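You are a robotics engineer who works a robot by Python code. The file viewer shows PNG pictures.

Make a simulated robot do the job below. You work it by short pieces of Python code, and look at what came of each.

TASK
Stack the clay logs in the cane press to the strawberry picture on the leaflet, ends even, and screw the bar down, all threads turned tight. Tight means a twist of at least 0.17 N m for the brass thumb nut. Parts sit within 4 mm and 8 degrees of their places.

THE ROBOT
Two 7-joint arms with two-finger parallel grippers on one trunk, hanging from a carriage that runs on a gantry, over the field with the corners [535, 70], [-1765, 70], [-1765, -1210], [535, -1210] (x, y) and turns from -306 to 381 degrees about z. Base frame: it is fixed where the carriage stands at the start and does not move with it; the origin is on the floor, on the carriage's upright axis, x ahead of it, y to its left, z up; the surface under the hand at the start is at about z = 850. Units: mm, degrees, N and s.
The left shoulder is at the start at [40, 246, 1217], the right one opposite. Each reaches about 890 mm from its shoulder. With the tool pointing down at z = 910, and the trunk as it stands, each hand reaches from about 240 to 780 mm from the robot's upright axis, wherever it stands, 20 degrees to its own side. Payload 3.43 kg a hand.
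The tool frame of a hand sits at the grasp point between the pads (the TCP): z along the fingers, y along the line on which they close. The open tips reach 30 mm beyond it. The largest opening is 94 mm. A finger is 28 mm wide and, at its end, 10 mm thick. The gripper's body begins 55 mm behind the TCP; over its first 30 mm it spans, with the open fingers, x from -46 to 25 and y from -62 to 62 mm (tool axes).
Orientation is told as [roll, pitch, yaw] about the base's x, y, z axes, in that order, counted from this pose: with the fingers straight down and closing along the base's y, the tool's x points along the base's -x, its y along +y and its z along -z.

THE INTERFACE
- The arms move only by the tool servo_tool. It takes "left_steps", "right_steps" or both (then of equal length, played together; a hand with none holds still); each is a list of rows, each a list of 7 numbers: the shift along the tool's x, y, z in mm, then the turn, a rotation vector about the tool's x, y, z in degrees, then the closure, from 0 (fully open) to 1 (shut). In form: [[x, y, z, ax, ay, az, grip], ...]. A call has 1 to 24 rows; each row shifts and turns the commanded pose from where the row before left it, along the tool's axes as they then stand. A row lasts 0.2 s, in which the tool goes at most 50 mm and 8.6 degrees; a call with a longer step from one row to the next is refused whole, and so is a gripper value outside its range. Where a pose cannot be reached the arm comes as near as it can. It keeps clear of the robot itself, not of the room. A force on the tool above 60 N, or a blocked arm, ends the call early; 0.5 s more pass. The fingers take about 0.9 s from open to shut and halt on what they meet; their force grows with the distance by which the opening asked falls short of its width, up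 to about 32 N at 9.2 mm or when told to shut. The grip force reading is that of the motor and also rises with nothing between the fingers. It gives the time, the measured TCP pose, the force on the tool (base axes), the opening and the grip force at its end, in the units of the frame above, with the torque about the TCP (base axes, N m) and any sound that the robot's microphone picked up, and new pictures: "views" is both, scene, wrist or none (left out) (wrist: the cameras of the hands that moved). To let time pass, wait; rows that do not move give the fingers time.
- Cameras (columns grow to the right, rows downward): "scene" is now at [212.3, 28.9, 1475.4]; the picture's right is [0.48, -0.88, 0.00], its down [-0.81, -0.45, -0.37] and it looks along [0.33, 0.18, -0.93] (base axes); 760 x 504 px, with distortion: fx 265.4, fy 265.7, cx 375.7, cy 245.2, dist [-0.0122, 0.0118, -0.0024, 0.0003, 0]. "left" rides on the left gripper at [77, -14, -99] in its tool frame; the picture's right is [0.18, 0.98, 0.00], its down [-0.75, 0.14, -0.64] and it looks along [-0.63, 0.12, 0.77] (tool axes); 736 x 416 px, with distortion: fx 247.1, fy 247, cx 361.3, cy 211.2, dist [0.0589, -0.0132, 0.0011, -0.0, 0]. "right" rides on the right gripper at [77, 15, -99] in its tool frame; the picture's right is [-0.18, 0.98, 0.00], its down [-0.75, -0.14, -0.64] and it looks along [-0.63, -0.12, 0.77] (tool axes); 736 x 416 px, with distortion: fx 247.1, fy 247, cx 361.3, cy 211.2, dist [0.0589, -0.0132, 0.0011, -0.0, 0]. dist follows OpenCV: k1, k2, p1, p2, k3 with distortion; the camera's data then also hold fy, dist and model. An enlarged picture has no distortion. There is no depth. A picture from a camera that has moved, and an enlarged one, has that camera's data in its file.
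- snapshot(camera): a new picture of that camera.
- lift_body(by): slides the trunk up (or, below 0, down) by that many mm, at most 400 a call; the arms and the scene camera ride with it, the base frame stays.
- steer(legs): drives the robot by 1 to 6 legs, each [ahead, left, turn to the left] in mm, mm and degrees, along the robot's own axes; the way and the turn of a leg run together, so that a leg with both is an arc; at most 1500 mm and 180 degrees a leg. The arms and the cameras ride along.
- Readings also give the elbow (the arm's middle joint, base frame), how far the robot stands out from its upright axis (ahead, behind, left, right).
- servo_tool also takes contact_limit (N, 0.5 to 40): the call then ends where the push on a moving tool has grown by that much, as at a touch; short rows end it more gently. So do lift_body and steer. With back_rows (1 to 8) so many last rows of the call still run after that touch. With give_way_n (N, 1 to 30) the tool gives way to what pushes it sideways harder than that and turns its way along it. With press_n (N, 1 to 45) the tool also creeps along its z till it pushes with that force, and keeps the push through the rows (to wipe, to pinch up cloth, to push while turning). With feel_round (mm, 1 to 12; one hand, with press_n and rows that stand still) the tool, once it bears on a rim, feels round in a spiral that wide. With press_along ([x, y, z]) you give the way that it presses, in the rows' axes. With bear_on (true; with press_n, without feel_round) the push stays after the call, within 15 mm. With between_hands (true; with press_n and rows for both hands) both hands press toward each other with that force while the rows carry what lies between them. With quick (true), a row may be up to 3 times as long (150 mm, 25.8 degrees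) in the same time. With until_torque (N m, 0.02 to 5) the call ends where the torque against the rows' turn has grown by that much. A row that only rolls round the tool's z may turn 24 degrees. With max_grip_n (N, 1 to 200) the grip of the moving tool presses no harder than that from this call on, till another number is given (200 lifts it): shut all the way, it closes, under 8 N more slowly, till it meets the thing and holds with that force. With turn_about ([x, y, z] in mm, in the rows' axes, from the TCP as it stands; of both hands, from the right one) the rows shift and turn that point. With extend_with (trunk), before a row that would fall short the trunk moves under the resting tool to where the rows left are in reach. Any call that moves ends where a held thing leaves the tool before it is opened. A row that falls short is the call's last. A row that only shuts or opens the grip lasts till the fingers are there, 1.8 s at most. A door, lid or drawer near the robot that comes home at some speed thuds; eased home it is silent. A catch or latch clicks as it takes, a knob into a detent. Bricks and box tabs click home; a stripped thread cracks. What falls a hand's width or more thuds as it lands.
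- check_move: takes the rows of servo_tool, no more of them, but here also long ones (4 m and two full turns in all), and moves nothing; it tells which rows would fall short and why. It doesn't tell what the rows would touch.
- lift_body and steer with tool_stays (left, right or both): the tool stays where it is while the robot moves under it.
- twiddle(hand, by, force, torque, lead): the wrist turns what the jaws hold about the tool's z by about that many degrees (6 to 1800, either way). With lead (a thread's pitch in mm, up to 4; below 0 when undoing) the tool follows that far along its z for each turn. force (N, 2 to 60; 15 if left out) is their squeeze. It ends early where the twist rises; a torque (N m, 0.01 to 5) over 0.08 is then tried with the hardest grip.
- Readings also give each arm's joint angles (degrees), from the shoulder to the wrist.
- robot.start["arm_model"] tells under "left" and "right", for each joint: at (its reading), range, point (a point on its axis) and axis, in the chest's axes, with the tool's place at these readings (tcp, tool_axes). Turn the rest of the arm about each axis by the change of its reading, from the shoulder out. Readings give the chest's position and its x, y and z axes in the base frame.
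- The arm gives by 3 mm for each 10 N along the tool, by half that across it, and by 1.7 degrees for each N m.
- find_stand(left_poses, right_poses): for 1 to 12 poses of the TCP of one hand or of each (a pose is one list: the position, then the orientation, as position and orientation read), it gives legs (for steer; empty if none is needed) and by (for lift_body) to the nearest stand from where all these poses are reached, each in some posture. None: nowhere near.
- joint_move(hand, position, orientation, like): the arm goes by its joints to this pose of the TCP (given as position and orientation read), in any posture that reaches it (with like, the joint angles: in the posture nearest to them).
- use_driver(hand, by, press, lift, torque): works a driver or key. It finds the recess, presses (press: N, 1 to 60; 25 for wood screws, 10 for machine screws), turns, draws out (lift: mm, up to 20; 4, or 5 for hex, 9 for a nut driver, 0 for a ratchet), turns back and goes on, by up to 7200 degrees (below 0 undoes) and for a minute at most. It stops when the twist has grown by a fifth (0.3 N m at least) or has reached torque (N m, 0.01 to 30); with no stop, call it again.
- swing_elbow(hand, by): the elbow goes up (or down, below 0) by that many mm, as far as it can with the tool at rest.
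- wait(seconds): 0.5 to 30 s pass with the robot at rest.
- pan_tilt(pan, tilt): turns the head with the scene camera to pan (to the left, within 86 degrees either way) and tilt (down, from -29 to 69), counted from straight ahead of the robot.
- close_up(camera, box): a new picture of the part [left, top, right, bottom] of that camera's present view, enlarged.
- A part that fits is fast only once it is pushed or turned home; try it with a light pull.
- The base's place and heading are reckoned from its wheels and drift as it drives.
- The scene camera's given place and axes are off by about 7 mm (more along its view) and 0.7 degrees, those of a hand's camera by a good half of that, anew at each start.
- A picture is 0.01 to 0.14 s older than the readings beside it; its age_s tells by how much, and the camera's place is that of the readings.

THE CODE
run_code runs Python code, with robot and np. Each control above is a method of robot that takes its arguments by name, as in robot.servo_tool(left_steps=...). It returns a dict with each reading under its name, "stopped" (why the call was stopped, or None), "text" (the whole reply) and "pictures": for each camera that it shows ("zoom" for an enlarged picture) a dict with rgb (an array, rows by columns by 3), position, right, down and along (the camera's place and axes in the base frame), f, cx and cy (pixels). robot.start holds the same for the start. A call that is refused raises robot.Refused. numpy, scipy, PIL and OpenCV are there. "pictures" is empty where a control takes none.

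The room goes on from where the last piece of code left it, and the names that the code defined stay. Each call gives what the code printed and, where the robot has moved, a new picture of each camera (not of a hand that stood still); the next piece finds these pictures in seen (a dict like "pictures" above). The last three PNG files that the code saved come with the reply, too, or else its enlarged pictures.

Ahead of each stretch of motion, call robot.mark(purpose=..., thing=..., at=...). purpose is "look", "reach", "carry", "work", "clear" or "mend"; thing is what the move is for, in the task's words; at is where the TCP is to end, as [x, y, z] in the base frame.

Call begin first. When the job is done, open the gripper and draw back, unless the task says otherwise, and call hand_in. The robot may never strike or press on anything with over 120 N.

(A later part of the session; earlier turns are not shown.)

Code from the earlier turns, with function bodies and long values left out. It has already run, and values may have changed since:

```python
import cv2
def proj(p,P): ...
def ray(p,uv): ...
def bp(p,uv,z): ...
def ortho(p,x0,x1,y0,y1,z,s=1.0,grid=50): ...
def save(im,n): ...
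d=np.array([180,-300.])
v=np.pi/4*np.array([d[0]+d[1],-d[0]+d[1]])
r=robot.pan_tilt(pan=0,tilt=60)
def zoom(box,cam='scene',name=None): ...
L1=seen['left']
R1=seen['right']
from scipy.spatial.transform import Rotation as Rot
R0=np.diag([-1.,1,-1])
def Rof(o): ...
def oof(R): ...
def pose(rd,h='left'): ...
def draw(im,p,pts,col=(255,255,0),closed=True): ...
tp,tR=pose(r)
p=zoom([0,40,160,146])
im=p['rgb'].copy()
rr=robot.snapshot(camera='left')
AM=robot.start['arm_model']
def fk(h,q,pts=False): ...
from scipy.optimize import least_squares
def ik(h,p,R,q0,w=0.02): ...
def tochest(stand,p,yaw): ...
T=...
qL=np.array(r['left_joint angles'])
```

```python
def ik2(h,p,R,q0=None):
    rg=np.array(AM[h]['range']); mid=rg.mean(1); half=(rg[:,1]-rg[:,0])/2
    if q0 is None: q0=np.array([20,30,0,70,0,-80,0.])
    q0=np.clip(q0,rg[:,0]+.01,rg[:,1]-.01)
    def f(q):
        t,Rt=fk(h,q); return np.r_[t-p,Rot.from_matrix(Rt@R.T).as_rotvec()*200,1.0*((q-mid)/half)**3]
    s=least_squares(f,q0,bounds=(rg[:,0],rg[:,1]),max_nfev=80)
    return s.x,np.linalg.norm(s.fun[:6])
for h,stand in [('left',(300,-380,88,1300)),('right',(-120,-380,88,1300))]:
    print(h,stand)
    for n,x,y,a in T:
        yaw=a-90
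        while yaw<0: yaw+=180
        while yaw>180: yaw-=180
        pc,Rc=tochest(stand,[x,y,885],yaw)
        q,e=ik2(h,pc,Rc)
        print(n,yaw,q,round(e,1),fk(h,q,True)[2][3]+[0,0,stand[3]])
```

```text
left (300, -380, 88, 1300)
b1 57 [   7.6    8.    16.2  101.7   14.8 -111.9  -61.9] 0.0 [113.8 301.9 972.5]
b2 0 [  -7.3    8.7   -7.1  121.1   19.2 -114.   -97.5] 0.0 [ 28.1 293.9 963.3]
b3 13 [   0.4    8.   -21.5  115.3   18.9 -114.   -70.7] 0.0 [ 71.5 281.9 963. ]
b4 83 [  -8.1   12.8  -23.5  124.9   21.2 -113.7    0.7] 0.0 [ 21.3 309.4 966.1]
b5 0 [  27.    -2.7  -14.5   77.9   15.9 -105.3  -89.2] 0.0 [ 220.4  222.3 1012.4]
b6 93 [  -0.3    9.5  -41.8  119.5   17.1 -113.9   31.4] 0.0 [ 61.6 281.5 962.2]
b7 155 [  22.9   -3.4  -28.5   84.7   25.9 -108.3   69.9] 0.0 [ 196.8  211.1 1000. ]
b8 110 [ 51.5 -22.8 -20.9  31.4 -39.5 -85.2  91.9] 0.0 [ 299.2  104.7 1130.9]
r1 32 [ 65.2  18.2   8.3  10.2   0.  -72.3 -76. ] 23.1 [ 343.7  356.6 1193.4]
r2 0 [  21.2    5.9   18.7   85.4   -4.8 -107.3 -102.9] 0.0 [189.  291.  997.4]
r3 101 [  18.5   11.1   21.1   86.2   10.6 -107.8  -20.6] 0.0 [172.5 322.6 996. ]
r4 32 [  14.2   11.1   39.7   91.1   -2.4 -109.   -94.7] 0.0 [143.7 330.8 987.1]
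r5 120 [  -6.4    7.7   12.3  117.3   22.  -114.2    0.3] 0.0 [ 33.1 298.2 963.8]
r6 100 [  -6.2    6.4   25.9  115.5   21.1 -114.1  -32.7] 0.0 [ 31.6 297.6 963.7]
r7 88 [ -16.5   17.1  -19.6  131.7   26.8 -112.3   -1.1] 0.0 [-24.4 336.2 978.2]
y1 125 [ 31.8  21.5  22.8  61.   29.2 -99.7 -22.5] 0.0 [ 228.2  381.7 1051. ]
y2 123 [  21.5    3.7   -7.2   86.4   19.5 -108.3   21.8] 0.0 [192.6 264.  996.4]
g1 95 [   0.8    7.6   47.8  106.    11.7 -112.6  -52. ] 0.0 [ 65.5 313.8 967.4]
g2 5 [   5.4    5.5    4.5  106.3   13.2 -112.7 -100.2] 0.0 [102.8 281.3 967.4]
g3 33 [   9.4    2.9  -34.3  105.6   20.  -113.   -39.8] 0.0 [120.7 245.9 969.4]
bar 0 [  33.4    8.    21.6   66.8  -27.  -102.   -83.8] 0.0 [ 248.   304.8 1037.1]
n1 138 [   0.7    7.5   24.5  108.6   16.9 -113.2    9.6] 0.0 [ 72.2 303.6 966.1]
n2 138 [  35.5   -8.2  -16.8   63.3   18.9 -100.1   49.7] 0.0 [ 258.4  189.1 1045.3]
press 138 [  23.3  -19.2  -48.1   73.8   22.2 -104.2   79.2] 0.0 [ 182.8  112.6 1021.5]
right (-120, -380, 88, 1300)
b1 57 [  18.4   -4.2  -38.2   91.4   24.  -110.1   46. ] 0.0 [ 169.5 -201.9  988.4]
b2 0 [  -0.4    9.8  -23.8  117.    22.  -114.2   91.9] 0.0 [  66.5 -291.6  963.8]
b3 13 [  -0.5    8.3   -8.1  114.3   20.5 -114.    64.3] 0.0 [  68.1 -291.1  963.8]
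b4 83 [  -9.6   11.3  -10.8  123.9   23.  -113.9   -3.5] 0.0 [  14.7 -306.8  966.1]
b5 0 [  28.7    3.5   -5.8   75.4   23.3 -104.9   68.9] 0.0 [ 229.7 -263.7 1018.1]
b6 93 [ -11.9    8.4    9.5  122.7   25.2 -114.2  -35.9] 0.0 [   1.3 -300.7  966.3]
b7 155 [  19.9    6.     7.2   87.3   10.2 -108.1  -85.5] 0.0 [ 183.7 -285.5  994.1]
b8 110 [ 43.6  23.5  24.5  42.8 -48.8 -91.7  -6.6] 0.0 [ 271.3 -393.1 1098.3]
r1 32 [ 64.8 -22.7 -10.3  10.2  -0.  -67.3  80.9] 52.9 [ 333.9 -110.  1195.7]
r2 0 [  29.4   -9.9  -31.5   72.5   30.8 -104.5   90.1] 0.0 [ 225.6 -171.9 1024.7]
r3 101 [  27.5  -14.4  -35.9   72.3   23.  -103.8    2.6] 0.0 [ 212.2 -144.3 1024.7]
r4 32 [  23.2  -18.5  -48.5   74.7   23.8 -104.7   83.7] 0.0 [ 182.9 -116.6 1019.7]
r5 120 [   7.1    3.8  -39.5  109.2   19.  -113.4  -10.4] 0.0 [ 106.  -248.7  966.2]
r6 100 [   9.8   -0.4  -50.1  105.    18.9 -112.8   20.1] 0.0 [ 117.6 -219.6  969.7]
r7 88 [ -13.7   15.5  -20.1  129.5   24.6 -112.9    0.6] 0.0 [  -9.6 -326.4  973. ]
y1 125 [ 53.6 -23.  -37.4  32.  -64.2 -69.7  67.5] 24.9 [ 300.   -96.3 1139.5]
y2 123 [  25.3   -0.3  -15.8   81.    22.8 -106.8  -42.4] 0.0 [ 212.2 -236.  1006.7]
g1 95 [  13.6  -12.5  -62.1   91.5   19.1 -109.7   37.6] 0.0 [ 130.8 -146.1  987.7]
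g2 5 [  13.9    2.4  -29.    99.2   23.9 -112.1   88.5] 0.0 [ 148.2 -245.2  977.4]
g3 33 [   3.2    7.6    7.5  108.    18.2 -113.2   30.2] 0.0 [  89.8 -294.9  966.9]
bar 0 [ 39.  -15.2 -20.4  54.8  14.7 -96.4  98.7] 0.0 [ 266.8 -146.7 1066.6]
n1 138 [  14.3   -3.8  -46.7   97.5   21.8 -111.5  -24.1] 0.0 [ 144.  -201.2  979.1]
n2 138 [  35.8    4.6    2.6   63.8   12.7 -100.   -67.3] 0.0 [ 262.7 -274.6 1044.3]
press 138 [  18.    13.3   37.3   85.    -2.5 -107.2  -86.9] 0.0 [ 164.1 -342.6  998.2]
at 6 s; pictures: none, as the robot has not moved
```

```python
rg=np.array(AM['left']['range'])
K=[(-160,333,885,32),(-274,153,885,125),(-265,-70,885,95),(96,-77,885,88),(252,-57,885,93),(428,185,885,110),(168,193,885,180),(430,65,900,138),(505,-3,960,138),(505,-3,1030,138),(-88,220,885,90),(57,-4,885,180),(96,-77,1000,88)]
for stand in [(280,-330,70,1380),(260,-330,70,1340),(250,-350,60,1360),(280,-290,75,1400),(220,-380,55,1380)]:
    print(stand)
    for x,y,z,yaw in K:
        q,e=ik2('left',*tochest(stand,[x,y,z],yaw))
        print((x,y,z,yaw),q,round(e,1),'marg',np.minimum(q-rg[:,0],rg[:,1]-q).min().round(0),'elb',fk('left',q,True)[2][3]+[0,0,stand[3]])
```

```text
(280, -330, 70, 1380)
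(-160, 333, 885, 32) [ 30.3  32.6  32.1  39.9 -45.3 -79.8 -37.2] 0.0 marg 35.0 elb [ 202.3  443.  1154.8]
(-274, 153, 885, 125) [  7.9  16.9  55.5  77.4  26.2 -96.5 -28.2] 0.0 marg 19.0 elb [ 100.9  369.4 1068.7]
(-265, -70, 885, 95) [  -7.2   -4.    75.4  105.5   31.1 -101.5  -81. ] 0.0 marg 13.0 elb [   5.4  252.9 1041.5]
(96, -77, 885, 88) [-41.8  11.9 -14.3 132.4  50.3 -88.8 -13.8] 0.0 marg 12.0 elb [-159.4  308.8 1111.4]
(252, -57, 885, 93) [-15.5  20.7 -42.4 122.2  30.8 -98.   38.7] 0.0 marg 17.0 elb [ -24.5  346.3 1061.2]
(428, 185, 885, 110) [ 25.7  -9.2 -16.   64.9 -28.3 -92.3  86.6] 0.0 marg 14.0 elb [ 211.5  183.6 1092.8]
(168, 193, 885, 180) [   5.2    5.2   -5.2   94.4   32.  -100.7   83.1] 0.0 marg 14.0 elb [ 101.3  274.4 1046.4]
(430, 65, 900, 138) [  12.5   -4.1  -41.5   87.9   28.  -101.3   81.8] 0.0 marg 14.0 elb [ 135.9  201.6 1056.6]
(505, -3, 960, 138) [  17.9   -9.7  -53.4   88.6   27.5 -109.1   95.4] 0.0 marg 6.0 elb [ 159.   164.3 1071.9]
(505, -3, 1030, 138) [  14.7  -14.3  -43.3   97.3   -0.  -115.   113.1] 11.6 marg 0.0 elb [ 144.1  141.7 1073.3]
(-88, 220, 885, 90) [  7.4   8.9  32.1  87.1  23.5 -98.8 -36.3] 0.0 marg 16.0 elb [ 109.1  315.1 1054. ]
(57, -4, 885, 180) [-31.5   5.    0.6 125.9  46.8 -96.3  65.5] 0.0 marg 18.0 elb [-109.8  276.4 1075.9]
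(96, -77, 1000, 88) [  -7.5   54.9  -55.8  144.    84.  -115.     3.9] 31.0 marg 0.0 elb [  29.1  508.5 1163.5]
(260, -330, 70, 1340)
(-160, 333, 885, 32) [ 29.4  25.6  40.5  53.8 -43.6 -92.7 -41.2] 0.0 marg 22.0 elb [ 206.1  411.1 1093. ]
(-274, 153, 885, 125) [   6.7   14.3   57.8   87.6    7.9 -103.4  -11.6] 0.0 marg 12.0 elb [  94.1  355.8 1022.4]
(-265, -70, 885, 95) [ -10.8   -5.4   72.4  114.3   29.2 -108.   -75.2] 0.0 marg 7.0 elb [ -14.6  243.9 1004.1]
(96, -77, 885, 88) [-37.3  27.8 -25.2 138.9  49.5 -95.8   5.3] 0.0 marg 5.0 elb [-123.2  392.4 1079.6]
(252, -57, 885, 93) [ -11.3   20.3  -44.4  126.3   23.9 -105.2   47.5] 0.0 marg 10.0 elb [  -1.9  343.5 1016.6]
(428, 185, 885, 110) [ 26.6 -11.2 -24.9  68.9  13.1 -97.8  54.2] 0.0 marg 12.0 elb [ 213.1  167.3 1057.8]
(168, 193, 885, 180) [   6.9    6.8   -8.1   99.2   27.4 -106.9   90.9] 0.0 marg 8.0 elb [ 110.9  282.2 1009.1]
(430, 65, 900, 138) [  16.5   -5.2  -43.6   89.5   27.4 -106.8   84.9] 0.0 marg 8.0 elb [ 156.9  194.4 1024.6]
(505, -3, 960, 138) [  22.1  -12.6  -54.    88.4   27.2 -113.8   97.1] 0.0 marg 1.0 elb [ 179.1  147.6 1045.5]
(505, -3, 1030, 138) [  17.4  -17.3  -43.4   97.    -0.  -115.   114.1] 27.0 marg 0.0 elb [ 156.6  125.2 1044.1]
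(-88, 220, 885, 90) [   6.7    8.9   30.7   94.3   16.2 -105.2  -27.3] 0.0 marg 10.0 elb [ 105.1  314.7 1013.1]
(57, -4, 885, 180) [ -31.7   13.2   -4.9  132.5   42.5 -102.7   79.4] 0.0 marg 11.0 elb [-107.2  320.9 1042.4]
(96, -77, 1000, 88) [   6.2   55.   -69.4  144.    84.  -115.    11.7] 60.9 marg 0.0 elb [  74.4  507.1 1124.3]
(250, -350, 60, 1360)
(-160, 333, 885, 32) [ 21.4  30.3  52.1  53.5 -44.2 -90.  -41.7] 0.0 marg 25.0 elb [ 160.3  438.3 1106.1]
(-274, 153, 885, 125) [   2.9   15.    69.4   85.1   13.6 -100.5  -18.5] 0.0 marg 14.0 elb [  67.3  362.2 1041.2]
(-265, -70, 885, 95) [  -6.6   -7.3   88.   110.6   26.3 -104.5  -78.6] 0.0 marg 10.0 elb [   1.7  234.2 1022.1]
(96, -77, 885, 88) [-45.3  14.1 -13.5 137.   52.1 -90.1  -4.7] 0.0 marg 7.0 elb [-173.3  321.7 1105.8]
(252, -57, 885, 93) [ -16.8   21.5  -37.8  125.9   31.5 -101.1   44.3] 0.0 marg 14.0 elb [ -29.4  352.7 1044.3]
(428, 185, 885, 110) [ 24.1  -5.7 -17.5  71.8  18.1 -96.8  50.4] 0.0 marg 17.0 elb [ 204.4  203.3 1065.1]
(168, 193, 885, 180) [   1.9    7.2    2.9  100.2   29.9 -104.3   87.7] 0.0 marg 11.0 elb [  82.3  290.2 1025.2]
(430, 65, 900, 138) [  13.4   -0.8  -35.    91.6   28.5 -104.8   84.7] 0.0 marg 10.0 elb [ 143.4  223.7 1036.6]
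(505, -3, 960, 138) [  20.3   -6.7  -46.5   91.1   27.8 -112.3   97.9] 0.0 marg 3.0 elb [ 176.2  184.6 1054.3]
(505, -3, 1030, 138) [  16.4  -12.1  -35.4  100.    -0.  -115.   115.1] 22.1 marg 0.0 elb [ 157.1  157.7 1053. ]
(-88, 220, 885, 90) [   3.2    8.4   43.    93.9   18.3 -102.6  -31.4] 0.0 marg 12.0 elb [  81.4  317.  1029.7]
(57, -4, 885, 180) [-35.6   4.4   4.6 130.9  48.8 -98.3  70.3] 0.0 marg 13.0 elb [-131.5  274.9 1067.5]
(96, -77, 1000, 88) [ -15.8   53.6  -46.4  144.    84.  -115.     8.3] 52.9 marg 0.0 elb [   1.   505.7 1143.3]
(280, -290, 75, 1400)
(-160, 333, 885, 32) [ 27.7  27.3  29.6  45.6 -46.5 -80.2 -35.9] 0.0 marg 35.0 elb [ 200.6  415.6 1152.4]
(-274, 153, 885, 125) [  7.5  13.2  51.1  78.9  30.9 -94.5 -33.1] 0.0 marg 20.0 elb [ 101.5  347.1 1080.9]
(-265, -70, 885, 95) [ -7.4  -6.   71.6 104.8  37.3 -98.4 -88.6] 0.0 marg 17.0 elb [   6.   240.  1061.4]
(96, -77, 885, 88) [-43.6  10.9 -18.8 130.   49.7 -83.1 -15.5] 0.0 marg 14.0 elb [-169.5  300.7 1137.4]
(252, -57, 885, 93) [-14.2  21.9 -50.9 119.6  29.8 -94.4  42.4] 0.0 marg 21.0 elb [ -20.1  350.  1081.5]
(428, 185, 885, 110) [ 24.4 -10.9 -23.6  62.7 -33.2 -89.1  94.1] 0.0 marg 12.0 elb [ 202.6  170.1 1110.9]
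(168, 193, 885, 180) [  2.8   3.9 -12.   94.5  34.  -97.8  83. ] 0.0 marg 17.0 elb [  87.   262.7 1063.4]
(430, 65, 900, 138) [ 10.1  -6.  -47.7  86.   25.8 -98.   85.3] 0.0 marg 17.0 elb [ 119.5  187.9 1074.3]
(505, -3, 960, 138) [  14.9  -12.3  -59.9   86.3   26.1 -105.8   98.2] 0.0 marg 9.0 elb [ 138.9  147.9 1089.6]
(505, -3, 1030, 138) [  12.9  -16.2  -51.1   94.7    0.4 -115.   115.6] 1.0 marg 0.0 elb [ 130.1  128.6 1093.6]
(-88, 220, 885, 90) [  5.3   6.2  25.9  88.3  29.5 -96.6 -40.8] 0.0 marg 18.0 elb [  98.7  296.5 1068.6]
(57, -4, 885, 180) [-33.7   4.1  -4.8 124.6  47.9 -91.   63.3] 0.0 marg 19.0 elb [-121.6  268.1 1101.3]
(96, -77, 1000, 88) [   0.8   54.4  -73.8  144.    84.  -107.2    9.4] 25.1 marg 0.0 elb [  51.7  504.2 1178.4]
(220, -380, 55, 1380)
(-160, 333, 885, 32) [ 20.   35.9  49.7  44.6 -46.5 -82.4 -35. ] 0.0 marg 33.0 elb [ 148.   464.2 1142. ]
(-274, 153, 885, 125) [  2.3  15.5  69.6  81.4  24.8 -97.5 -24.9] 0.0 marg 17.0 elb [  63.8  365.1 1062. ]
(-265, -70, 885, 95) [  -6.9   -8.7   87.4  108.7   34.1 -101.6  -81. ] 0.0 marg 13.0 elb [   0.6  225.6 1042.6]
(96, -77, 885, 88) [-41.6   8.2  -9.7 132.   50.8 -89.5  -5.1] 0.0 marg 12.0 elb [-160.3  289.6 1108.3]
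(252, -57, 885, 93) [-16.5  16.2 -31.3 120.2  31.6 -98.9  41.3] 0.0 marg 16.0 elb [ -28.2  325.5 1056.2]
(428, 185, 885, 110) [ 31.5  -2.3  -4.1  58.2 -38.7 -89.7  98.4] 0.0 marg 21.0 elb [ 243.4  230.5 1107.6]
(168, 193, 885, 180) [   4.6    6.3    6.8   93.6   32.6 -100.6   85.5] 0.0 marg 14.0 elb [  98.   287.4 1047.2]
(430, 65, 900, 138) [  15.7   -2.6  -28.5   84.    30.3 -100.4   81.3] 0.0 marg 15.0 elb [ 158.   216.3 1062.2]
(505, -3, 960, 138) [  22.3   -7.3  -40.3   83.9   30.3 -107.9   93.9] 0.0 marg 7.0 elb [ 188.6  183.  1080.4]
(505, -3, 1030, 138) [  20.8  -12.2  -29.1   92.6    0.  -115.   114.3] 6.7 marg 0.0 elb [ 181.8  159.9 1082.9]
(-88, 220, 885, 90) [  4.2   9.2  45.1  89.   22.2 -99.2 -32.7] 0.0 marg 16.0 elb [  86.1  322.  1051.5]
(57, -4, 885, 180) [-32.    1.2   7.3 125.9  49.4 -96.5  70.2] 0.0 marg 18.0 elb [-113.5  257.6 1076.5]
(96, -77, 1000, 88) [ -15.8   53.6  -45.   144.    84.  -115.    12.5] 28.5 marg 0.0 elb [   1.8  506.1 1163.6]
at 6 s; pictures: none, as the robot has not moved
```

```python
K=[(-160,333,885,32),(-274,153,885,125),(-265,-70,950,95),(96,-77,885,88),(96,-77,950,88),(57,-4,960,180),(252,-57,980,93),(428,185,885,110),(430,65,900,138),(505,-3,1030,138),(430,65,1030,138)]
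for stand in [(250,-300,70,1450),(230,-320,65,1450),(260,-270,75,1460),(200,-340,60,1430),(240,-300,70,1420)]:
    print(stand)
    for x,y,z,yaw in K:
        q,e=ik2('left',*tochest(stand,[x,y,z],yaw))
        print((x,y,z,yaw),q,round(e,1),'marg',np.minimum(q-rg[:,0],rg[:,1]-q).min().round(0))
print(robot.find_stand(left_poses=[[x,y,z,0,0,yaw] for x,y,z,yaw in K])['text'])
```

```text
(250, -300, 70, 1450)
(-160, 333, 885, 32) [ 24.   29.5  27.2  40.1 -41.5 -71.1 -35.6] 0.0 marg 38.0
(-274, 153, 885, 125) [  9.5  10.1  58.1  73.2  40.2 -85.7 -43.8] 0.0 marg 29.0
(-265, -70, 950, 95) [ -10.3   -9.5   73.4  110.4   40.6 -101.   -88.5] 0.0 marg 14.0
(96, -77, 885, 88) [-34.2  29.6 -14.4 120.1 -52.1 -71.1  98. ] 0.0 marg 24.0
(96, -77, 950, 88) [-41.4  20.8 -26.5 132.7  50.4 -85.8   0.8] 0.0 marg 11.0
(57, -4, 960, 180) [-35.6  10.4  -8.7 129.7  47.4 -94.4  75.8] 0.0 marg 14.0
(252, -57, 980, 93) [ -11.1   21.9  -50.5  125.2   23.4 -102.2   53.8] 0.0 marg 13.0
(428, 185, 885, 110) [ 32.6  -7.8 -29.3  45.8 -38.9 -74.7 106.7] 0.0 marg 15.0
(430, 65, 900, 138) [  9.9  -8.5 -39.6  76.   11.7 -89.1  96.7] 0.0 marg 14.0
(505, -3, 1030, 138) [  18.4  -13.6  -56.9   84.7   27.6 -107.9   99.1] 0.0 marg 7.0
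(430, 65, 1030, 138) [  16.3   -4.9  -47.7   93.8   26.1 -110.3   90.5] 0.0 marg 5.0
(230, -320, 65, 1450)
(-160, 333, 885, 32) [ 21.4  30.8  31.9  40.8 -41.8 -71.4 -34.5] 0.0 marg 39.0
(-274, 153, 885, 125) [  8.2  10.   62.1  74.3  40.4 -86.  -42.8] 0.0 marg 29.0
(-265, -70, 950, 95) [ -10.2  -11.2   76.6  111.5   42.  -101.   -88.2] 0.0 marg 12.0
(96, -77, 885, 88) [-36.2  23.9  -9.1 119.7 -51.1 -72.9  94.8] 0.0 marg 24.0
(96, -77, 950, 88) [-40.7  19.8 -25.2 132.3  49.9 -86.6   4.7] 0.0 marg 12.0
(57, -4, 960, 180) [-35.4   9.3  -6.8 129.4  47.6 -94.8  78.4] 0.0 marg 15.0
(252, -57, 980, 93) [ -11.2   20.3  -46.7  124.1   24.6 -102.8   53.7] 0.0 marg 12.0
(428, 185, 885, 110) [ 34.9  -6.  -26.   42.8 -37.8 -73.5 106.4] 0.0 marg 17.0
(430, 65, 900, 138) [ 11.8  -8.5 -34.5  74.2  10.5 -88.6  98. ] 0.0 marg 14.0
(505, -3, 1030, 138) [  20.5  -13.3  -52.2   82.4   29.1 -107.3   97.9] 0.0 marg 8.0
(430, 65, 1030, 138) [  17.8   -4.5  -43.2   91.9   27.  -109.9   90. ] 0.0 marg 5.0
(260, -270, 75, 1460)
(-160, 333, 885, 32) [ 24.5  27.1  22.1  41.3 -42.2 -70.1 -34.7] 0.0 marg 39.0
(-274, 153, 885, 125) [ 10.3   8.1  55.2  72.9  40.2 -84.  -45.6] 0.0 marg 31.0
(-265, -70, 950, 95) [ -9.9  -9.5  70.5 109.2  42.  -99.3 -92.3] 0.0 marg 13.0
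(96, -77, 885, 88) [-27.9  39.4 -29.  119.1 -45.1 -68.2 101.5] 0.0 marg 25.0
(96, -77, 950, 88) [-42.4  21.  -29.1 131.5  49.7 -82.7  -1.5] 0.0 marg 13.0
(57, -4, 960, 180) [-36.5  11.  -12.4 129.   48.  -91.6  73.5] 0.0 marg 15.0
(252, -57, 980, 93) [ -10.    23.3  -56.9  124.4   22.3 -100.2   55.8] 0.0 marg 15.0
(428, 185, 885, 110) [ 30.5 -10.2 -34.9  46.5 -37.  -74.1 106. ] 0.0 marg 13.0
(430, 65, 900, 138) [  8.2  -9.  -45.3  75.6   9.7 -87.7  99.3] 0.0 marg 14.0
(505, -3, 1030, 138) [  15.6  -14.9  -62.3   84.7   25.6 -106.5  101.4] 0.0 marg 8.0
(430, 65, 1030, 138) [  14.4   -5.9  -53.4   93.9   25.6 -109.    91.8] 0.0 marg 6.0
(200, -340, 60, 1430)
(-160, 333, 885, 32) [ 18.3  29.9  40.1  47.2 -45.3 -76.9 -31.3] 0.0 marg 38.0
(-274, 153, 885, 125) [  4.    9.   62.9  80.8  37.3 -90.9 -35.6] 0.0 marg 24.0
(-265, -70, 950, 95) [ -13.3  -13.6   76.5  116.6   43.7 -104.2  -84.5] 0.0 marg 9.0
(96, -77, 885, 88) [-40.9   5.3 -15.8 123.4  41.5 -80.3   2.3] 0.0 marg 21.0
(96, -77, 950, 88) [-36.7  26.2 -29.  134.9  49.2 -91.5  17.1] 0.0 marg 9.0
(57, -4, 960, 180) [-34.6  12.9  -7.6 132.2  46.  -98.6  88. ] 0.0 marg 12.0
(252, -57, 980, 93) [  -9.6   17.7  -42.5  124.7   22.  -106.8   56.9] 0.0 marg 8.0
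(428, 185, 885, 110) [ 37.3  -4.8 -20.9  41.9 -38.4 -75.6 107. ] 0.0 marg 18.0
(430, 65, 900, 138) [ 14.9  -9.  -31.1  73.5  15.2 -90.9  95. ] 0.0 marg 14.0
(505, -3, 1030, 138) [  24.7  -13.7  -47.5   80.    30.2 -109.    97.5] 0.0 marg 6.0
(430, 65, 1030, 138) [  21.2   -4.6  -38.9   90.3   26.9 -111.9   91. ] 0.0 marg 3.0
(240, -300, 70, 1420)
(-160, 333, 885, 32) [ 22.6  26.3  33.1  49.2 -46.  -79.3 -33.2] 0.0 marg 36.0
(-274, 153, 885, 125) [  5.    9.5  54.4  81.4  34.7 -92.5 -34.7] 0.0 marg 23.0
(-265, -70, 950, 95) [ -14.4   -9.7   70.1  116.3   40.2 -106.   -84.1] 0.0 marg 9.0
(96, -77, 885, 88) [-42.3  10.5 -21.2 126.1  44.7 -80.3  -3.7] 0.0 marg 18.0
(96, -77, 950, 88) [-35.3  33.1 -36.3 137.7  50.8 -91.2  14.7] 0.0 marg 6.0
(57, -4, 960, 180) [-34.9  17.7 -12.9 134.7  45.5 -99.3  85.6] 0.0 marg 9.0
(252, -57, 980, 93) [  -8.6   20.8  -51.2  128.3   19.9 -107.6   57.8] 0.0 marg 7.0
(428, 185, 885, 110) [ 31.8  -9.3 -25.7  50.5 -40.8 -80.8 107. ] 0.0 marg 14.0
(430, 65, 900, 138) [ 11.6  -9.1 -42.5  78.7  20.  -93.5  91.3] 0.0 marg 14.0
(505, -3, 1030, 138) [  21.1  -15.1  -57.3   85.5   27.6 -111.7  100.1] 0.0 marg 3.0
(430, 65, 1030, 138) [  19.    -6.1  -48.1   95.    25.1 -114.3   92.5] 0.0 marg 1.0
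legs: [[300.0, -150.0, 0.0], [0.0, 0.0, -15.0]]
by: 200.0
at 6 s; pictures: scene
```

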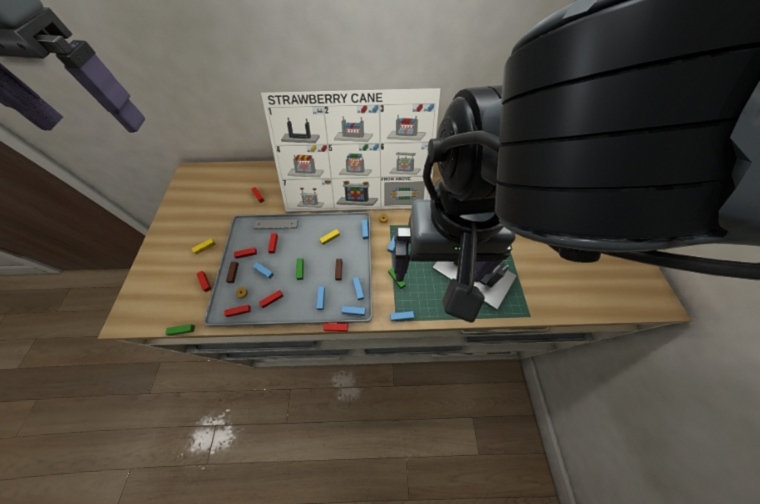

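```python
def tiles(cam,x0,y0,x1,y1,w,h,ov=0.25):
    out=[]
    nx=max(1,int(np.ceil((x1-x0-w)/(w*(1-ov))))+1); ny=max(1,int(np.ceil((y1-y0-h)/(h*(1-ov))))+1)
    for y in np.linspace(y0,y1-h,ny):
        for x in np.linspace(x0,x1-w,nx):
            out.append(zoom([x,y,x+w,y+h],cam))
    return out
TS1=tiles('scene',155,175,540,345,126,84)
TL1=tiles('left',0,0,460,190,140,80)
TR1=tiles('right',200,0,736,240,160,90)
print(len(TS1),len(TL1),len(TR1))
def best(tl,P):
    b=None
    for p in tl:
        uv=proj(p,P); H,W=p['rgb'].shape[:2]
        m=min(uv[0],W-uv[0],uv[1],H-uv[1])
        if b is None or m>b[0]: b=(m,p)
    return b[1]
save(best(TS1,[140,-40,857])['rgb'],'a.png'); save(best(TS1,[190,200,857])['rgb'],'b.png'); save(best(TR1,[140,-45,857])['rgb'],'c.png')
```

```text
12 15 20
at 6 s; pictures: a.png, b.png, c.png
```

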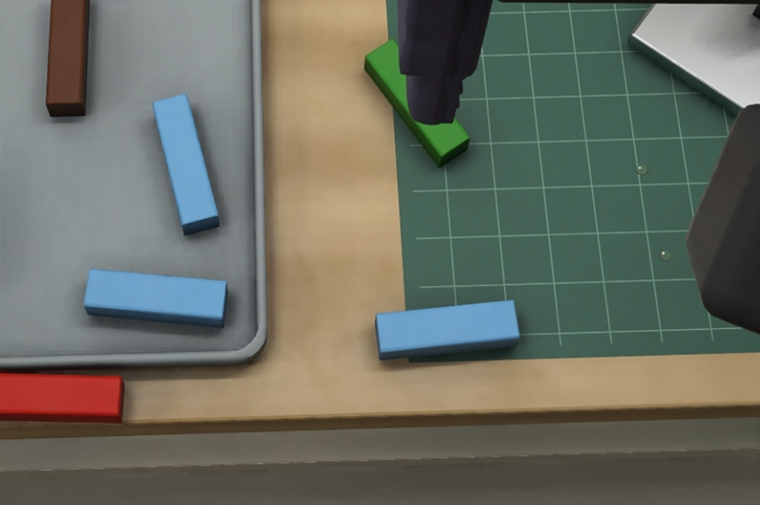

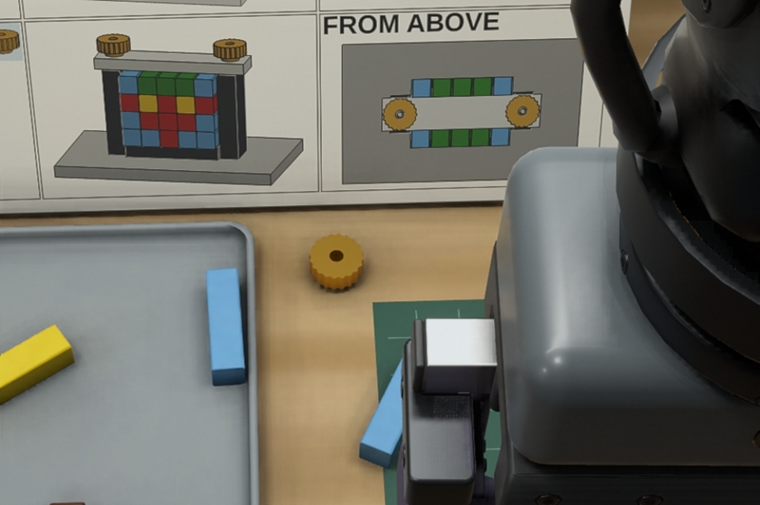

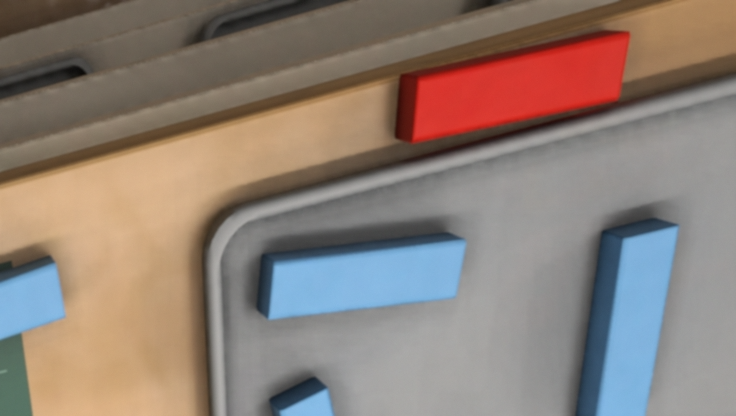

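```python
STAND=(260,-290,72,1450)
pc,Rc=tochest(STAND,[-98,75,1030],57)
q,e=ik2('left',pc,Rc); print(q,e,pc)
robot.mark(purpose="reach",thing="blue clay log",at=[-98,75,1030])
r=robot.lift_body(by=233); print(r['stopped'],r['chest position'],r['robot x, y, heading'])
cp=np.array(r['chest position']); CA=np.array(r['chest axes']).T
pw=cp+CA@pc; ow=oof(CA@Rc); print(pw,ow)
r=robot.joint_move(hand='left',position=[float(x) for x in pw],orientation=[0,0,float(ow[2])],like=[float(x) for x in q])
print(r['text'])
rows=[[50/8,-300/8,0,0,0,0,0]]*8
print(robot.check_move(right_steps=rows)['text'])
```

```text
[ -20.9    3.2   29.3  126.7   33.8 -113.2  -73.4] 0.007648162833043255 [ 236.5  453.3 -420. ]
None [174.7, -454.6, 1449.9] [173.0, -453.9, 87.9]
[-269.3 -201.  1029.9] [ 0.   0.  72.8]
clock: 17.8
left_position: [-269.2, -200.3, 1028.9]
left_orientation: [0.3, 0.0, 72.7]
left_ft_force: [-0.1, 0.2, -0.4]
left_moment: [0.02, 0.05, 0.01]
left_finger_gap: 94.0
left_finger_force: 0.2
left_joint angles: [-20.4, 1.9, 30.3, 126.8, 31.2, -112.6, -72.5]
left_elbow: [-100.3, -497.6, 1124.2]
right_position: [271.7, -72.9, 1398.6]
right_orientation: [0.0, 0.0, 87.8]
right_ft_force: [0.1, -0.2, -0.7]
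right_moment: [-0.04, 0.0, 0.03]
right_finger_gap: 94.1
right_finger_force: 0.0
right_joint angles: [153.8, 17.9, -125.7, 117.8, -50.6, 47.7, -172.4]
right_elbow: [507.4, -264.3, 1740.0]
trunk travel left (down, up): [-763.0, 18.0]
robot x, y, heading: [173.0, -453.9, 87.9]
stands out: [432.0, 128.0, 517.0, 399.0]
chest position: [174.7, -454.6, 1450.4]
chest axes: [[0.038, 0.9993, 0.0], [-0.9993, 0.038, 0.0], [0.0, 0.0, 1.0]]
head pan, tilt: [0.0, 59.9]
right hand would fall short: row 2, 3, 4, 5, 6, 7, 8 (row 2: joint 1, 3, 7 at its end (1 is at the shoulder); short by 11.0 mm and 0.0 degrees; another posture of the arm reaches the last pose; with extend_with the robot looks for a place from which the rows are in reach)
at 18 s; pictures: scene, right, left
```

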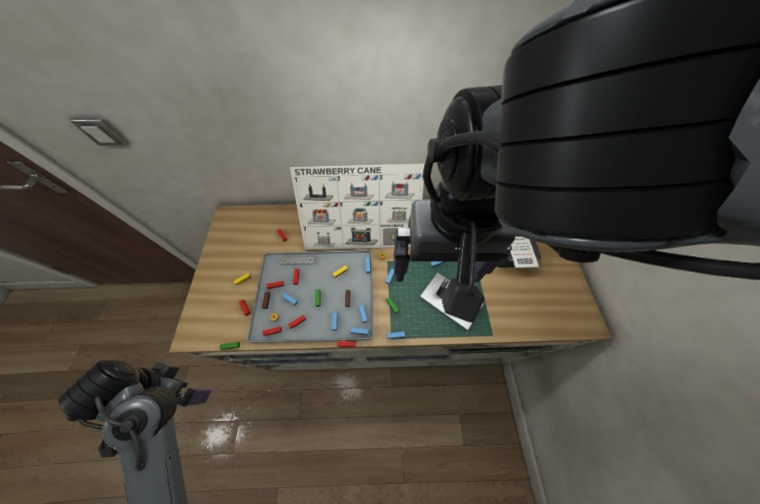

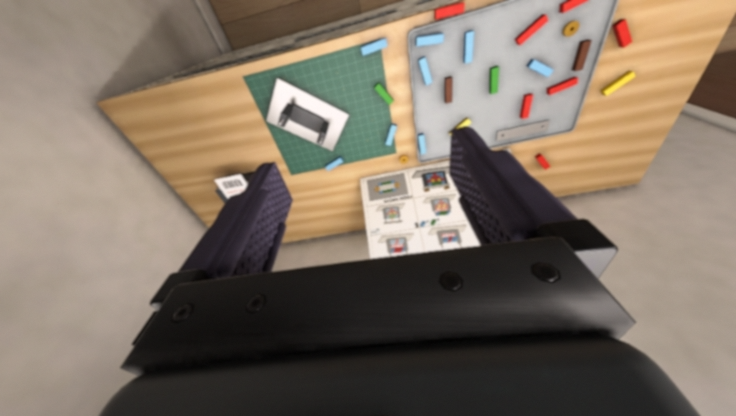

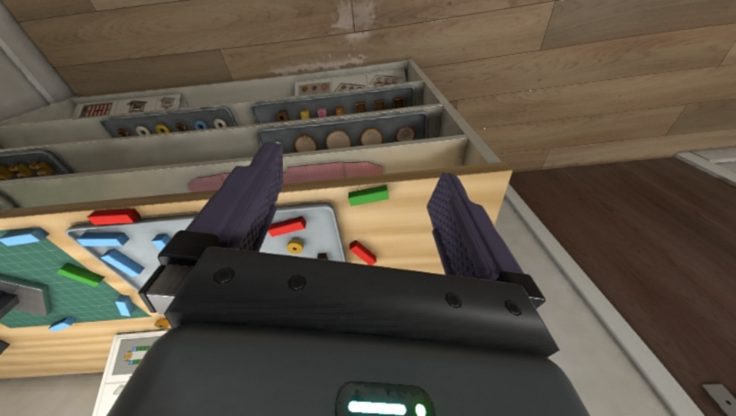

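```python
pc=np.array([220,-380,-420.]); Rc=Rof([0,0,0])
q,e=ik2('right',pc,Rc); print(q,e)
cp=np.array(r['chest position']); CA=np.array(r['chest axes']).T
pw=cp+CA@pc; print(pw)
robot.mark(purpose="clear",thing="cane press",at=[float(x) for x in pw])
r=robot.joint_move(hand='right',position=[float(x) for x in pw],orientation=[0,0,87.8],like=[float(x) for x in q])
print(r['stopped'],r['right_position'],r['right_joint angles'])
x,y,hd=r['robot x, y, heading']
d=Rot.from_euler('z',-hd,degrees=True).as_matrix()[:2,:2]@np.array([STAND[0]-x,STAND[1]-y]); th=np.radians(STAND[2]-hd)
M=np.array([[np.sin(th),-(1-np.cos(th))],[1-np.cos(th),np.sin(th)]])/th
v=np.linalg.solve(M,d); print(v)
robot.mark(purpose="reach",thing="blue clay log",at=[-98,75,1030])
r=robot.steer(legs=[[float(v[0]),float(v[1]),float(np.degrees(th))]])
r=robot.pan_tilt(pan=0,tilt=68)
print(r['text'])
```

```text
[ -31.4    6.8   14.   135.3   40.6 -110.2  -47.4] 0.007827474737046583
[ 562.8 -249.2 1030.4]
Traceback (most recent call last):
  File "code15", line 7, in <module>
    r=robot.joint_move(hand='right',position=[float(x) for x in pw],orientation=[0,0,87.8],like=[float(x) for x in q])
Refused: it found no way there; nothing moved
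at 18 s; pictures: scene
```

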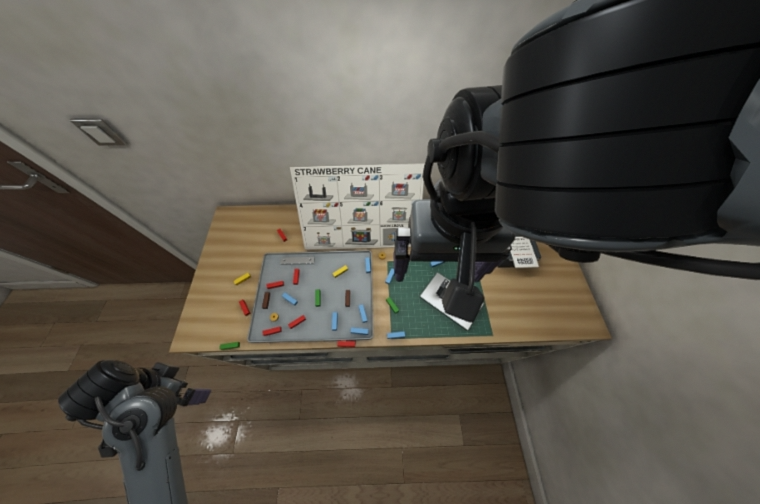

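```python
def rows_between(p0,R0_,p1,R1_,n,g):
    rows=[];rv=Rot.from_matrix(R0_.T@R1_).as_rotvec(); pp,RR=np.array(p0,float),R0_
    for i in range(1,n+1):
        p=p0+(np.array(p1)-p0)*i/n; R=R0_@Rot.from_rotvec(rv*i/n).as_matrix()
        rows.append([float(x) for x in np.r_[RR.T@(p-pp),np.degrees(Rot.from_matrix(RR.T@R).as_rotvec()),g]]); pp,RR=p,R
    return rows
p_,R_=pose(r,'right')
for rel,yw in [((380,-400,-52),-45),((450,-400,-52),-60),((330,-420,-150),-60),((300,-450,-250),-60),((400,-450,-150),-30)]:
    rows=rows_between(p_,R_,cp+CA@np.array(rel,float),Rof([0,0,87.8+yw]),10,0)
    print(rel,yw,robot.check_move(right_steps=rows)['text'])
```

```text
(380, -400, -52) -45 right hand would fall short: row 6, 7, 8, 9, 10 (row 6: joint 3, 7 at its end (1 is at the shoulder); short by 29.0 mm and 4.0 degrees; another posture of the arm reaches the last pose; with extend_with the robot looks for a place from which the rows are in reach)
(450, -400, -52) -60 right hand would fall short: row 10 (row 10: joint 3, 7 at its end (1 is at the shoulder); short by 35.0 mm and 6.0 degrees; another posture of the arm reaches the last pose; with extend_with the robot looks for a place from which the rows are in reach)
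(330, -420, -150) -60 right hand would fall short: row 9, 10 (row 9: joint 3, 5 at its end (1 is at the shoulder); short by 23.0 mm and 4.0 degrees; another posture of the arm reaches the last pose; with extend_with the robot looks for a place from which the rows are in reach)
(300, -450, -250) -60 right hand would fall short: row 8, 9, 10 (row 8: joint 3, 5 at its end (1 is at the shoulder); short by 6.0 mm and 1.0 degrees; another posture of the arm reaches the last pose; with extend_with the robot looks for a place from which the rows are in reach)
(400, -450, -150) -30 right hand would fall short: row 3, 4, 5, 6, 7, 8, 9, 10 (row 3: joint 3, 7 at its end (1 is at the shoulder); short by 10.0 mm and 1.0 degrees; another posture of the arm reaches the last pose; with extend_with the robot looks for a place from which the rows are in reach)
at 18 s; pictures: scene
```

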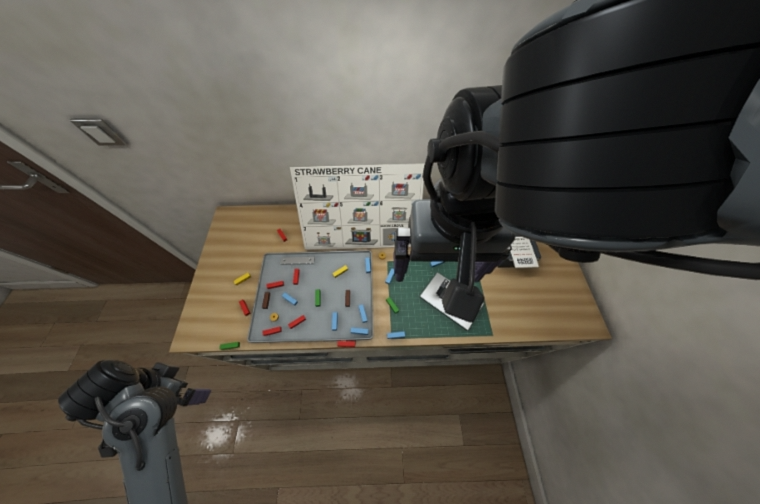

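```python
ok=False
for rel,yw in [((300,-420,-400),0),((340,-440,-390),0),((340,-440,-390),-30),((300,-480,-390),-40),((380,-420,-370),-20)]:
    pc=np.array(rel,float); q,e=ik2('right',pc,Rof([0,0,yw])); pw=cp+CA@pc
    print(rel,yw,q,round(e,1))
    if e>1: continue
    robot.mark(purpose="clear",thing="cane press",at=[float(x) for x in pw])
    try:
        r=robot.joint_move(hand='right',position=[float(x) for x in pw],orientation=[0,0,87.8+yw],like=[float(x) for x in q]); ok=True; break
    except robot.Refused as ex: print(ex)
if ok:
    print(r['stopped'],r['right_position'],r['right_joint angles'],r['stands out'])
    x,y,hd=r['robot x, y, heading']
    d=Rot.from_euler('z',-hd,degrees=True).as_matrix()[:2,:2]@np.array([STAND[0]-x,STAND[1]-y]); th=np.radians(STAND[2]-hd)
    M=np.array([[np.sin(th),-(1-np.cos(th))],[1-np.cos(th),np.sin(th)]])/th
    v=np.linalg.solve(M,d); print(v)
    robot.mark(purpose="reach",thing="blue clay log",at=[-98,75,1030])
    r=robot.steer(legs=[[float(v[0]),float(v[1]),float(np.degrees(th))]])
    r=robot.pan_tilt(pan=0,tilt=68)
    print(r['text'])
```

```text
(300, -420, -400) 0 [  -8.5   -5.5   33.2  125.7    0.2 -115.   -33.8] 2.4
(340, -440, -390) 0 [  -2.4   -1.5   32.8  119.8    0.  -115.   -32.9] 7.9
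(340, -440, -390) -30 [  -2.4   -1.5   32.8  119.8    0.  -115.    -2.9] 7.9
(300, -480, -390) -40 [  -3.1   -2.7   41.9  121.1    0.  -115.    -2. ] 8.0
(380, -420, -370) -20 [   1.     0.5   27.1  118.     0.  -115.    -7.1] 17.0
at 18 s; pictures: none, as the robot has not moved
```

```python
ok=False
for rel,yw in [((280,-430,-420),0),((320,-440,-425),0),((320,-440,-425),-30),((300,-480,-425),-40),((380,-420,-425),-20)]:
    pc=np.array(rel,float); q,e=ik2('right',pc,Rof([0,0,yw]),np.array([-15,5,25,120,30,-110,-50.])); pw=cp+CA@pc
    print(rel,yw,q,round(e,1))
    if e>1: continue
    robot.mark(purpose="clear",thing="cane press",at=[float(x) for x in pw])
    try:
        r=robot.joint_move(hand='right',position=[float(x) for x in pw],orientation=[0,0,87.8+yw],like=[float(x) for x in q]); ok=True; break
    except robot.Refused as ex: print(ex)
if ok:
    print(r['stopped'],r['right_position'],r['right_joint angles'],r['stands out'])
    x,y,hd=r['robot x, y, heading']
    d=Rot.from_euler('z',-hd,degrees=True).as_matrix()[:2,:2]@np.array([STAND[0]-x,STAND[1]-y]); th=np.radians(STAND[2]-hd)
    M=np.array([[np.sin(th),-(1-np.cos(th))],[1-np.cos(th),np.sin(th)]])/th
    v=np.linalg.solve(M,d); print(v)
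    robot.mark(purpose="reach",thing="blue clay log",at=[-98,75,1030])
    r=robot.steer(legs=[[float(v[0]),float(v[1]),float(np.degrees(th))]])
    r=robot.pan_tilt(pan=0,tilt=68)
    print(r['text'])
```

```text
(280, -430, -420) 0 [ -16.9    5.5   23.   124.3   29.9 -113.4  -48.7] 0.0
it found no way there; nothing moved
(320, -440, -425) 0 [  -9.9    6.    23.5  117.6   25.  -112.7  -45.7] 0.0
it found no way there; nothing moved
(320, -440, -425) -30 [ -10.     6.    23.5  117.6   25.  -112.7  -15.7] 0.0
it found no way there; nothing moved
(300, -480, -425) -40 [  -9.1    5.1   31.3  116.1   24.1 -112.7  -12.8] 0.0
it found no way there; nothing moved
(380, -420, -425) -20 [  -2.     7.2   18.4  110.6   20.2 -112.2  -17.1] 0.0
it found no way there; nothing moved
at 18 s; pictures: scene
```

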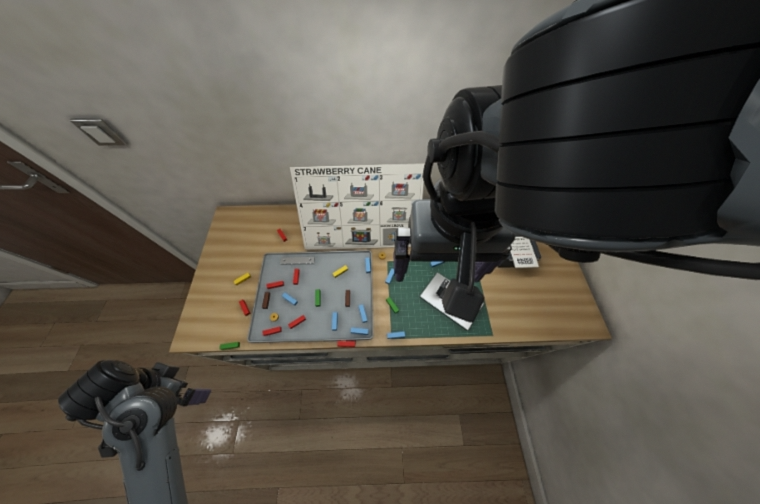

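```python
p_,R_=pose(r,'right'); ok=False
for rel,yw in [((430,-390,-60),-75),((420,-370,-80),-75),((440,-360,-52),-65),((400,-380,-120),-80)]:
    tgt=cp+CA@np.array(rel,float)
    rows=rows_between(p_,R_,tgt,Rof([0,0,87.8+yw]),10,0)
    t=robot.check_move(right_steps=rows)['text']; print(rel,yw,t)
    if 'short' not in t: ok=True;break
if ok:
    robot.mark(purpose="clear",thing="cane press",at=[float(x) for x in tgt])
    r=robot.servo_tool(right_steps=rows)
    print(r['stopped'],r['right_position'],r['right_joint angles'],r['stands out'])
    x,y,hd=r['robot x, y, heading']
    d=Rot.from_euler('z',-hd,degrees=True).as_matrix()[:2,:2]@np.array([STAND[0]-x,STAND[1]-y]); th=np.radians(STAND[2]-hd)
    M=np.array([[np.sin(th),-(1-np.cos(th))],[1-np.cos(th),np.sin(th)]])/th
    v=np.linalg.solve(M,d); print(v)
    robot.mark(purpose="reach",thing="blue clay log",at=[-98,75,1030])
    r=robot.steer(legs=[[float(v[0]),float(v[1]),float(np.degrees(th))]])
    r=robot.pan_tilt(pan=0,tilt=68)
    print(r['text'])
```

```text
(430, -390, -60) -75 every row is in reach
None [579.6, -42.9, 1390.9] [158.4, 49.6, -147.5, 107.5, -81.8, 36.8, -155.5] [491.0, 127.0, 517.0, 578.0]
[177.1 -57.2]
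clock: 22.9
left_position: [-96.0, 77.6, 1029.8]
left_orientation: [0.2, -0.1, 56.9]
left_ft_force: [-0.2, 0.0, 0.4]
left_moment: [0.04, -0.01, 0.03]
left_finger_gap: 94.0
left_finger_force: 0.1
left_joint angles: [-20.4, 1.8, 30.3, 126.8, 31.2, -112.6, -72.5]
left_elbow: [-12.6, -253.6, 1123.2]
right_position: [764.3, -4.4, 1390.6]
right_orientation: [0.0, 0.2, -3.3]
right_ft_force: [-0.5, -0.2, -0.7]
right_moment: [0.01, -0.03, 0.0]
right_finger_gap: 94.1
right_finger_force: 0.2
right_joint angles: [158.4, 49.5, -147.5, 107.5, -81.8, 36.8, -155.5]
right_elbow: [774.1, -300.7, 1658.0]
trunk travel left (down, up): [-764.0, 17.0]
robot x, y, heading: [259.2, -287.8, 71.8]
stands out: [491.0, 128.0, 517.0, 578.0]
chest position: [260.3, -289.1, 1450.8]
chest axes: [[0.3105, 0.9506, 0.0], [-0.9506, 0.3105, 0.0], [0.0, 0.0, 1.0]]
head pan, tilt: [0.0, 67.9]
at 23 s; pictures: scene, right, left
```

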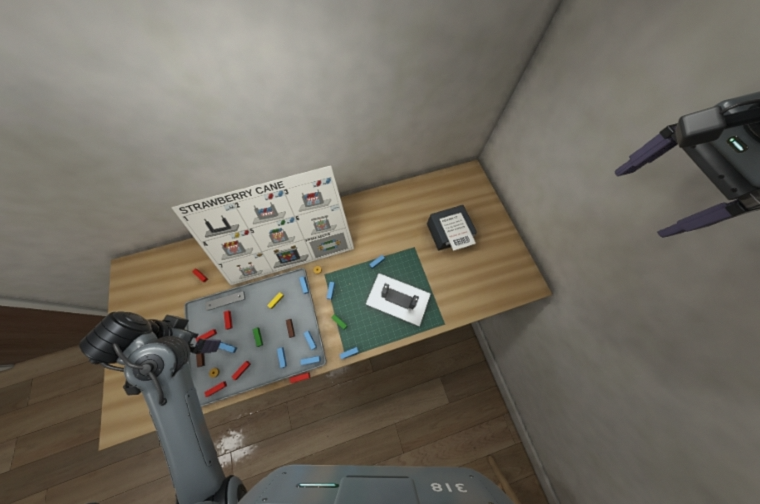

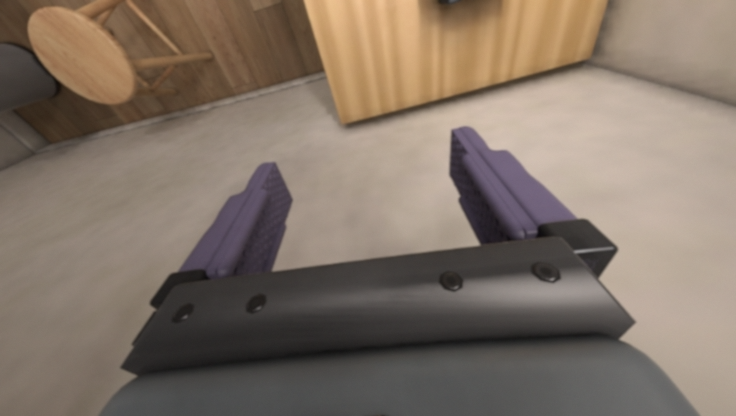

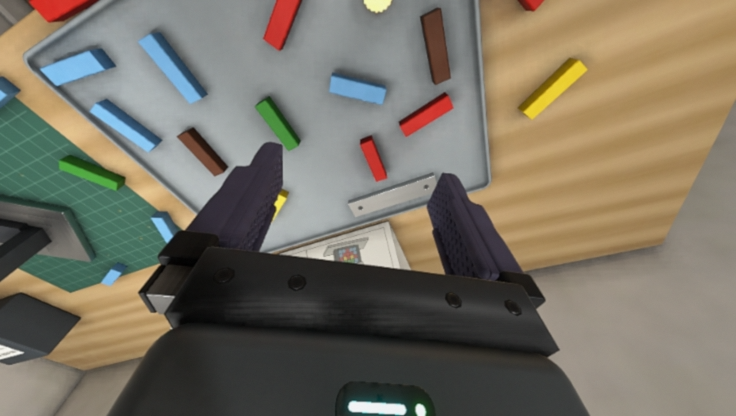

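```python
np.set_printoptions(precision=3,suppress=True,linewidth=160)
tp,tR=pose(r)
S2=seen['scene']; L2=seen['left']
for pp in (L2,robot.snapshot(camera='left')['pictures']['left'],robot.snapshot(camera='left')['pictures']['left']):
    print(pp['position'],tR.T@(pp['position']-tp),tR.T@pp['right'],tR.T@pp['down'],tR.T@pp['along'])
st=robot.start; tp0,tR0=pose(st); pp=st['pictures']['left']
print(tR0.T@(pp['position']-tp0),tR0.T@pp['right'],tR0.T@pp['down'],tR0.T@pp['along'])
TS2=tiles('scene',170,240,450,410,126,84)
TL2=tiles('left',0,0,620,300,150,85)
def zat(P,cam='left',w=122,base=None,name=None):
    base=base or robot.snapshot(camera=cam)['pictures'][cam]
    H,W=base['rgb'].shape[:2]; uv=proj(base,P); h=w*H/W
    x=np.clip(uv[0]-w/2,0,W-w); y=np.clip(uv[1]-h/2,0,H-h)
    return zoom([x,y,x+w,y+h],cam,name)
ZP=zoom([358,270,438,323],name='a.png')
Zb=zat([-98,75,858],name='b.png')
zoom([0,170,150,290],'left',name='c.png')
print({k:v for k,v in Zb.items() if k!='rgb'})
```

```text
[-124.2    3.9 1128.8] [ 76.967 -16.278 -99.192] [ 0.182  0.983 -0.001] [-0.754  0.139 -0.642] [-0.631  0.117  0.767]
[-124.2    3.9 1128.8] [ 76.967 -16.278 -99.192] [ 0.182  0.983 -0.001] [-0.754  0.139 -0.642] [-0.631  0.117  0.767]
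[-124.2    3.9 1128.8] [ 76.967 -16.278 -99.192] [ 0.182  0.983 -0.001] [-0.754  0.139 -0.642] [-0.631  0.117  0.767]
[ 76.1 -15.3 -99.1] [ 0.185  0.983 -0.   ] [-0.753  0.142 -0.643] [-0.632  0.119  0.766]
{'position': array([-124.2,    3.9, 1128.8]), 'right': array([-0.923,  0.385,  0.004]), 'down': array([0.297, 0.705, 0.644]), 'along': array([ 0.245,  0.595, -0.765]), 'f': 1503.5, 'cx': 355.1, 'cy': 888.9, 'age_s': 0.046}
at 23 s; pictures: a.png, b.png, c.png
```

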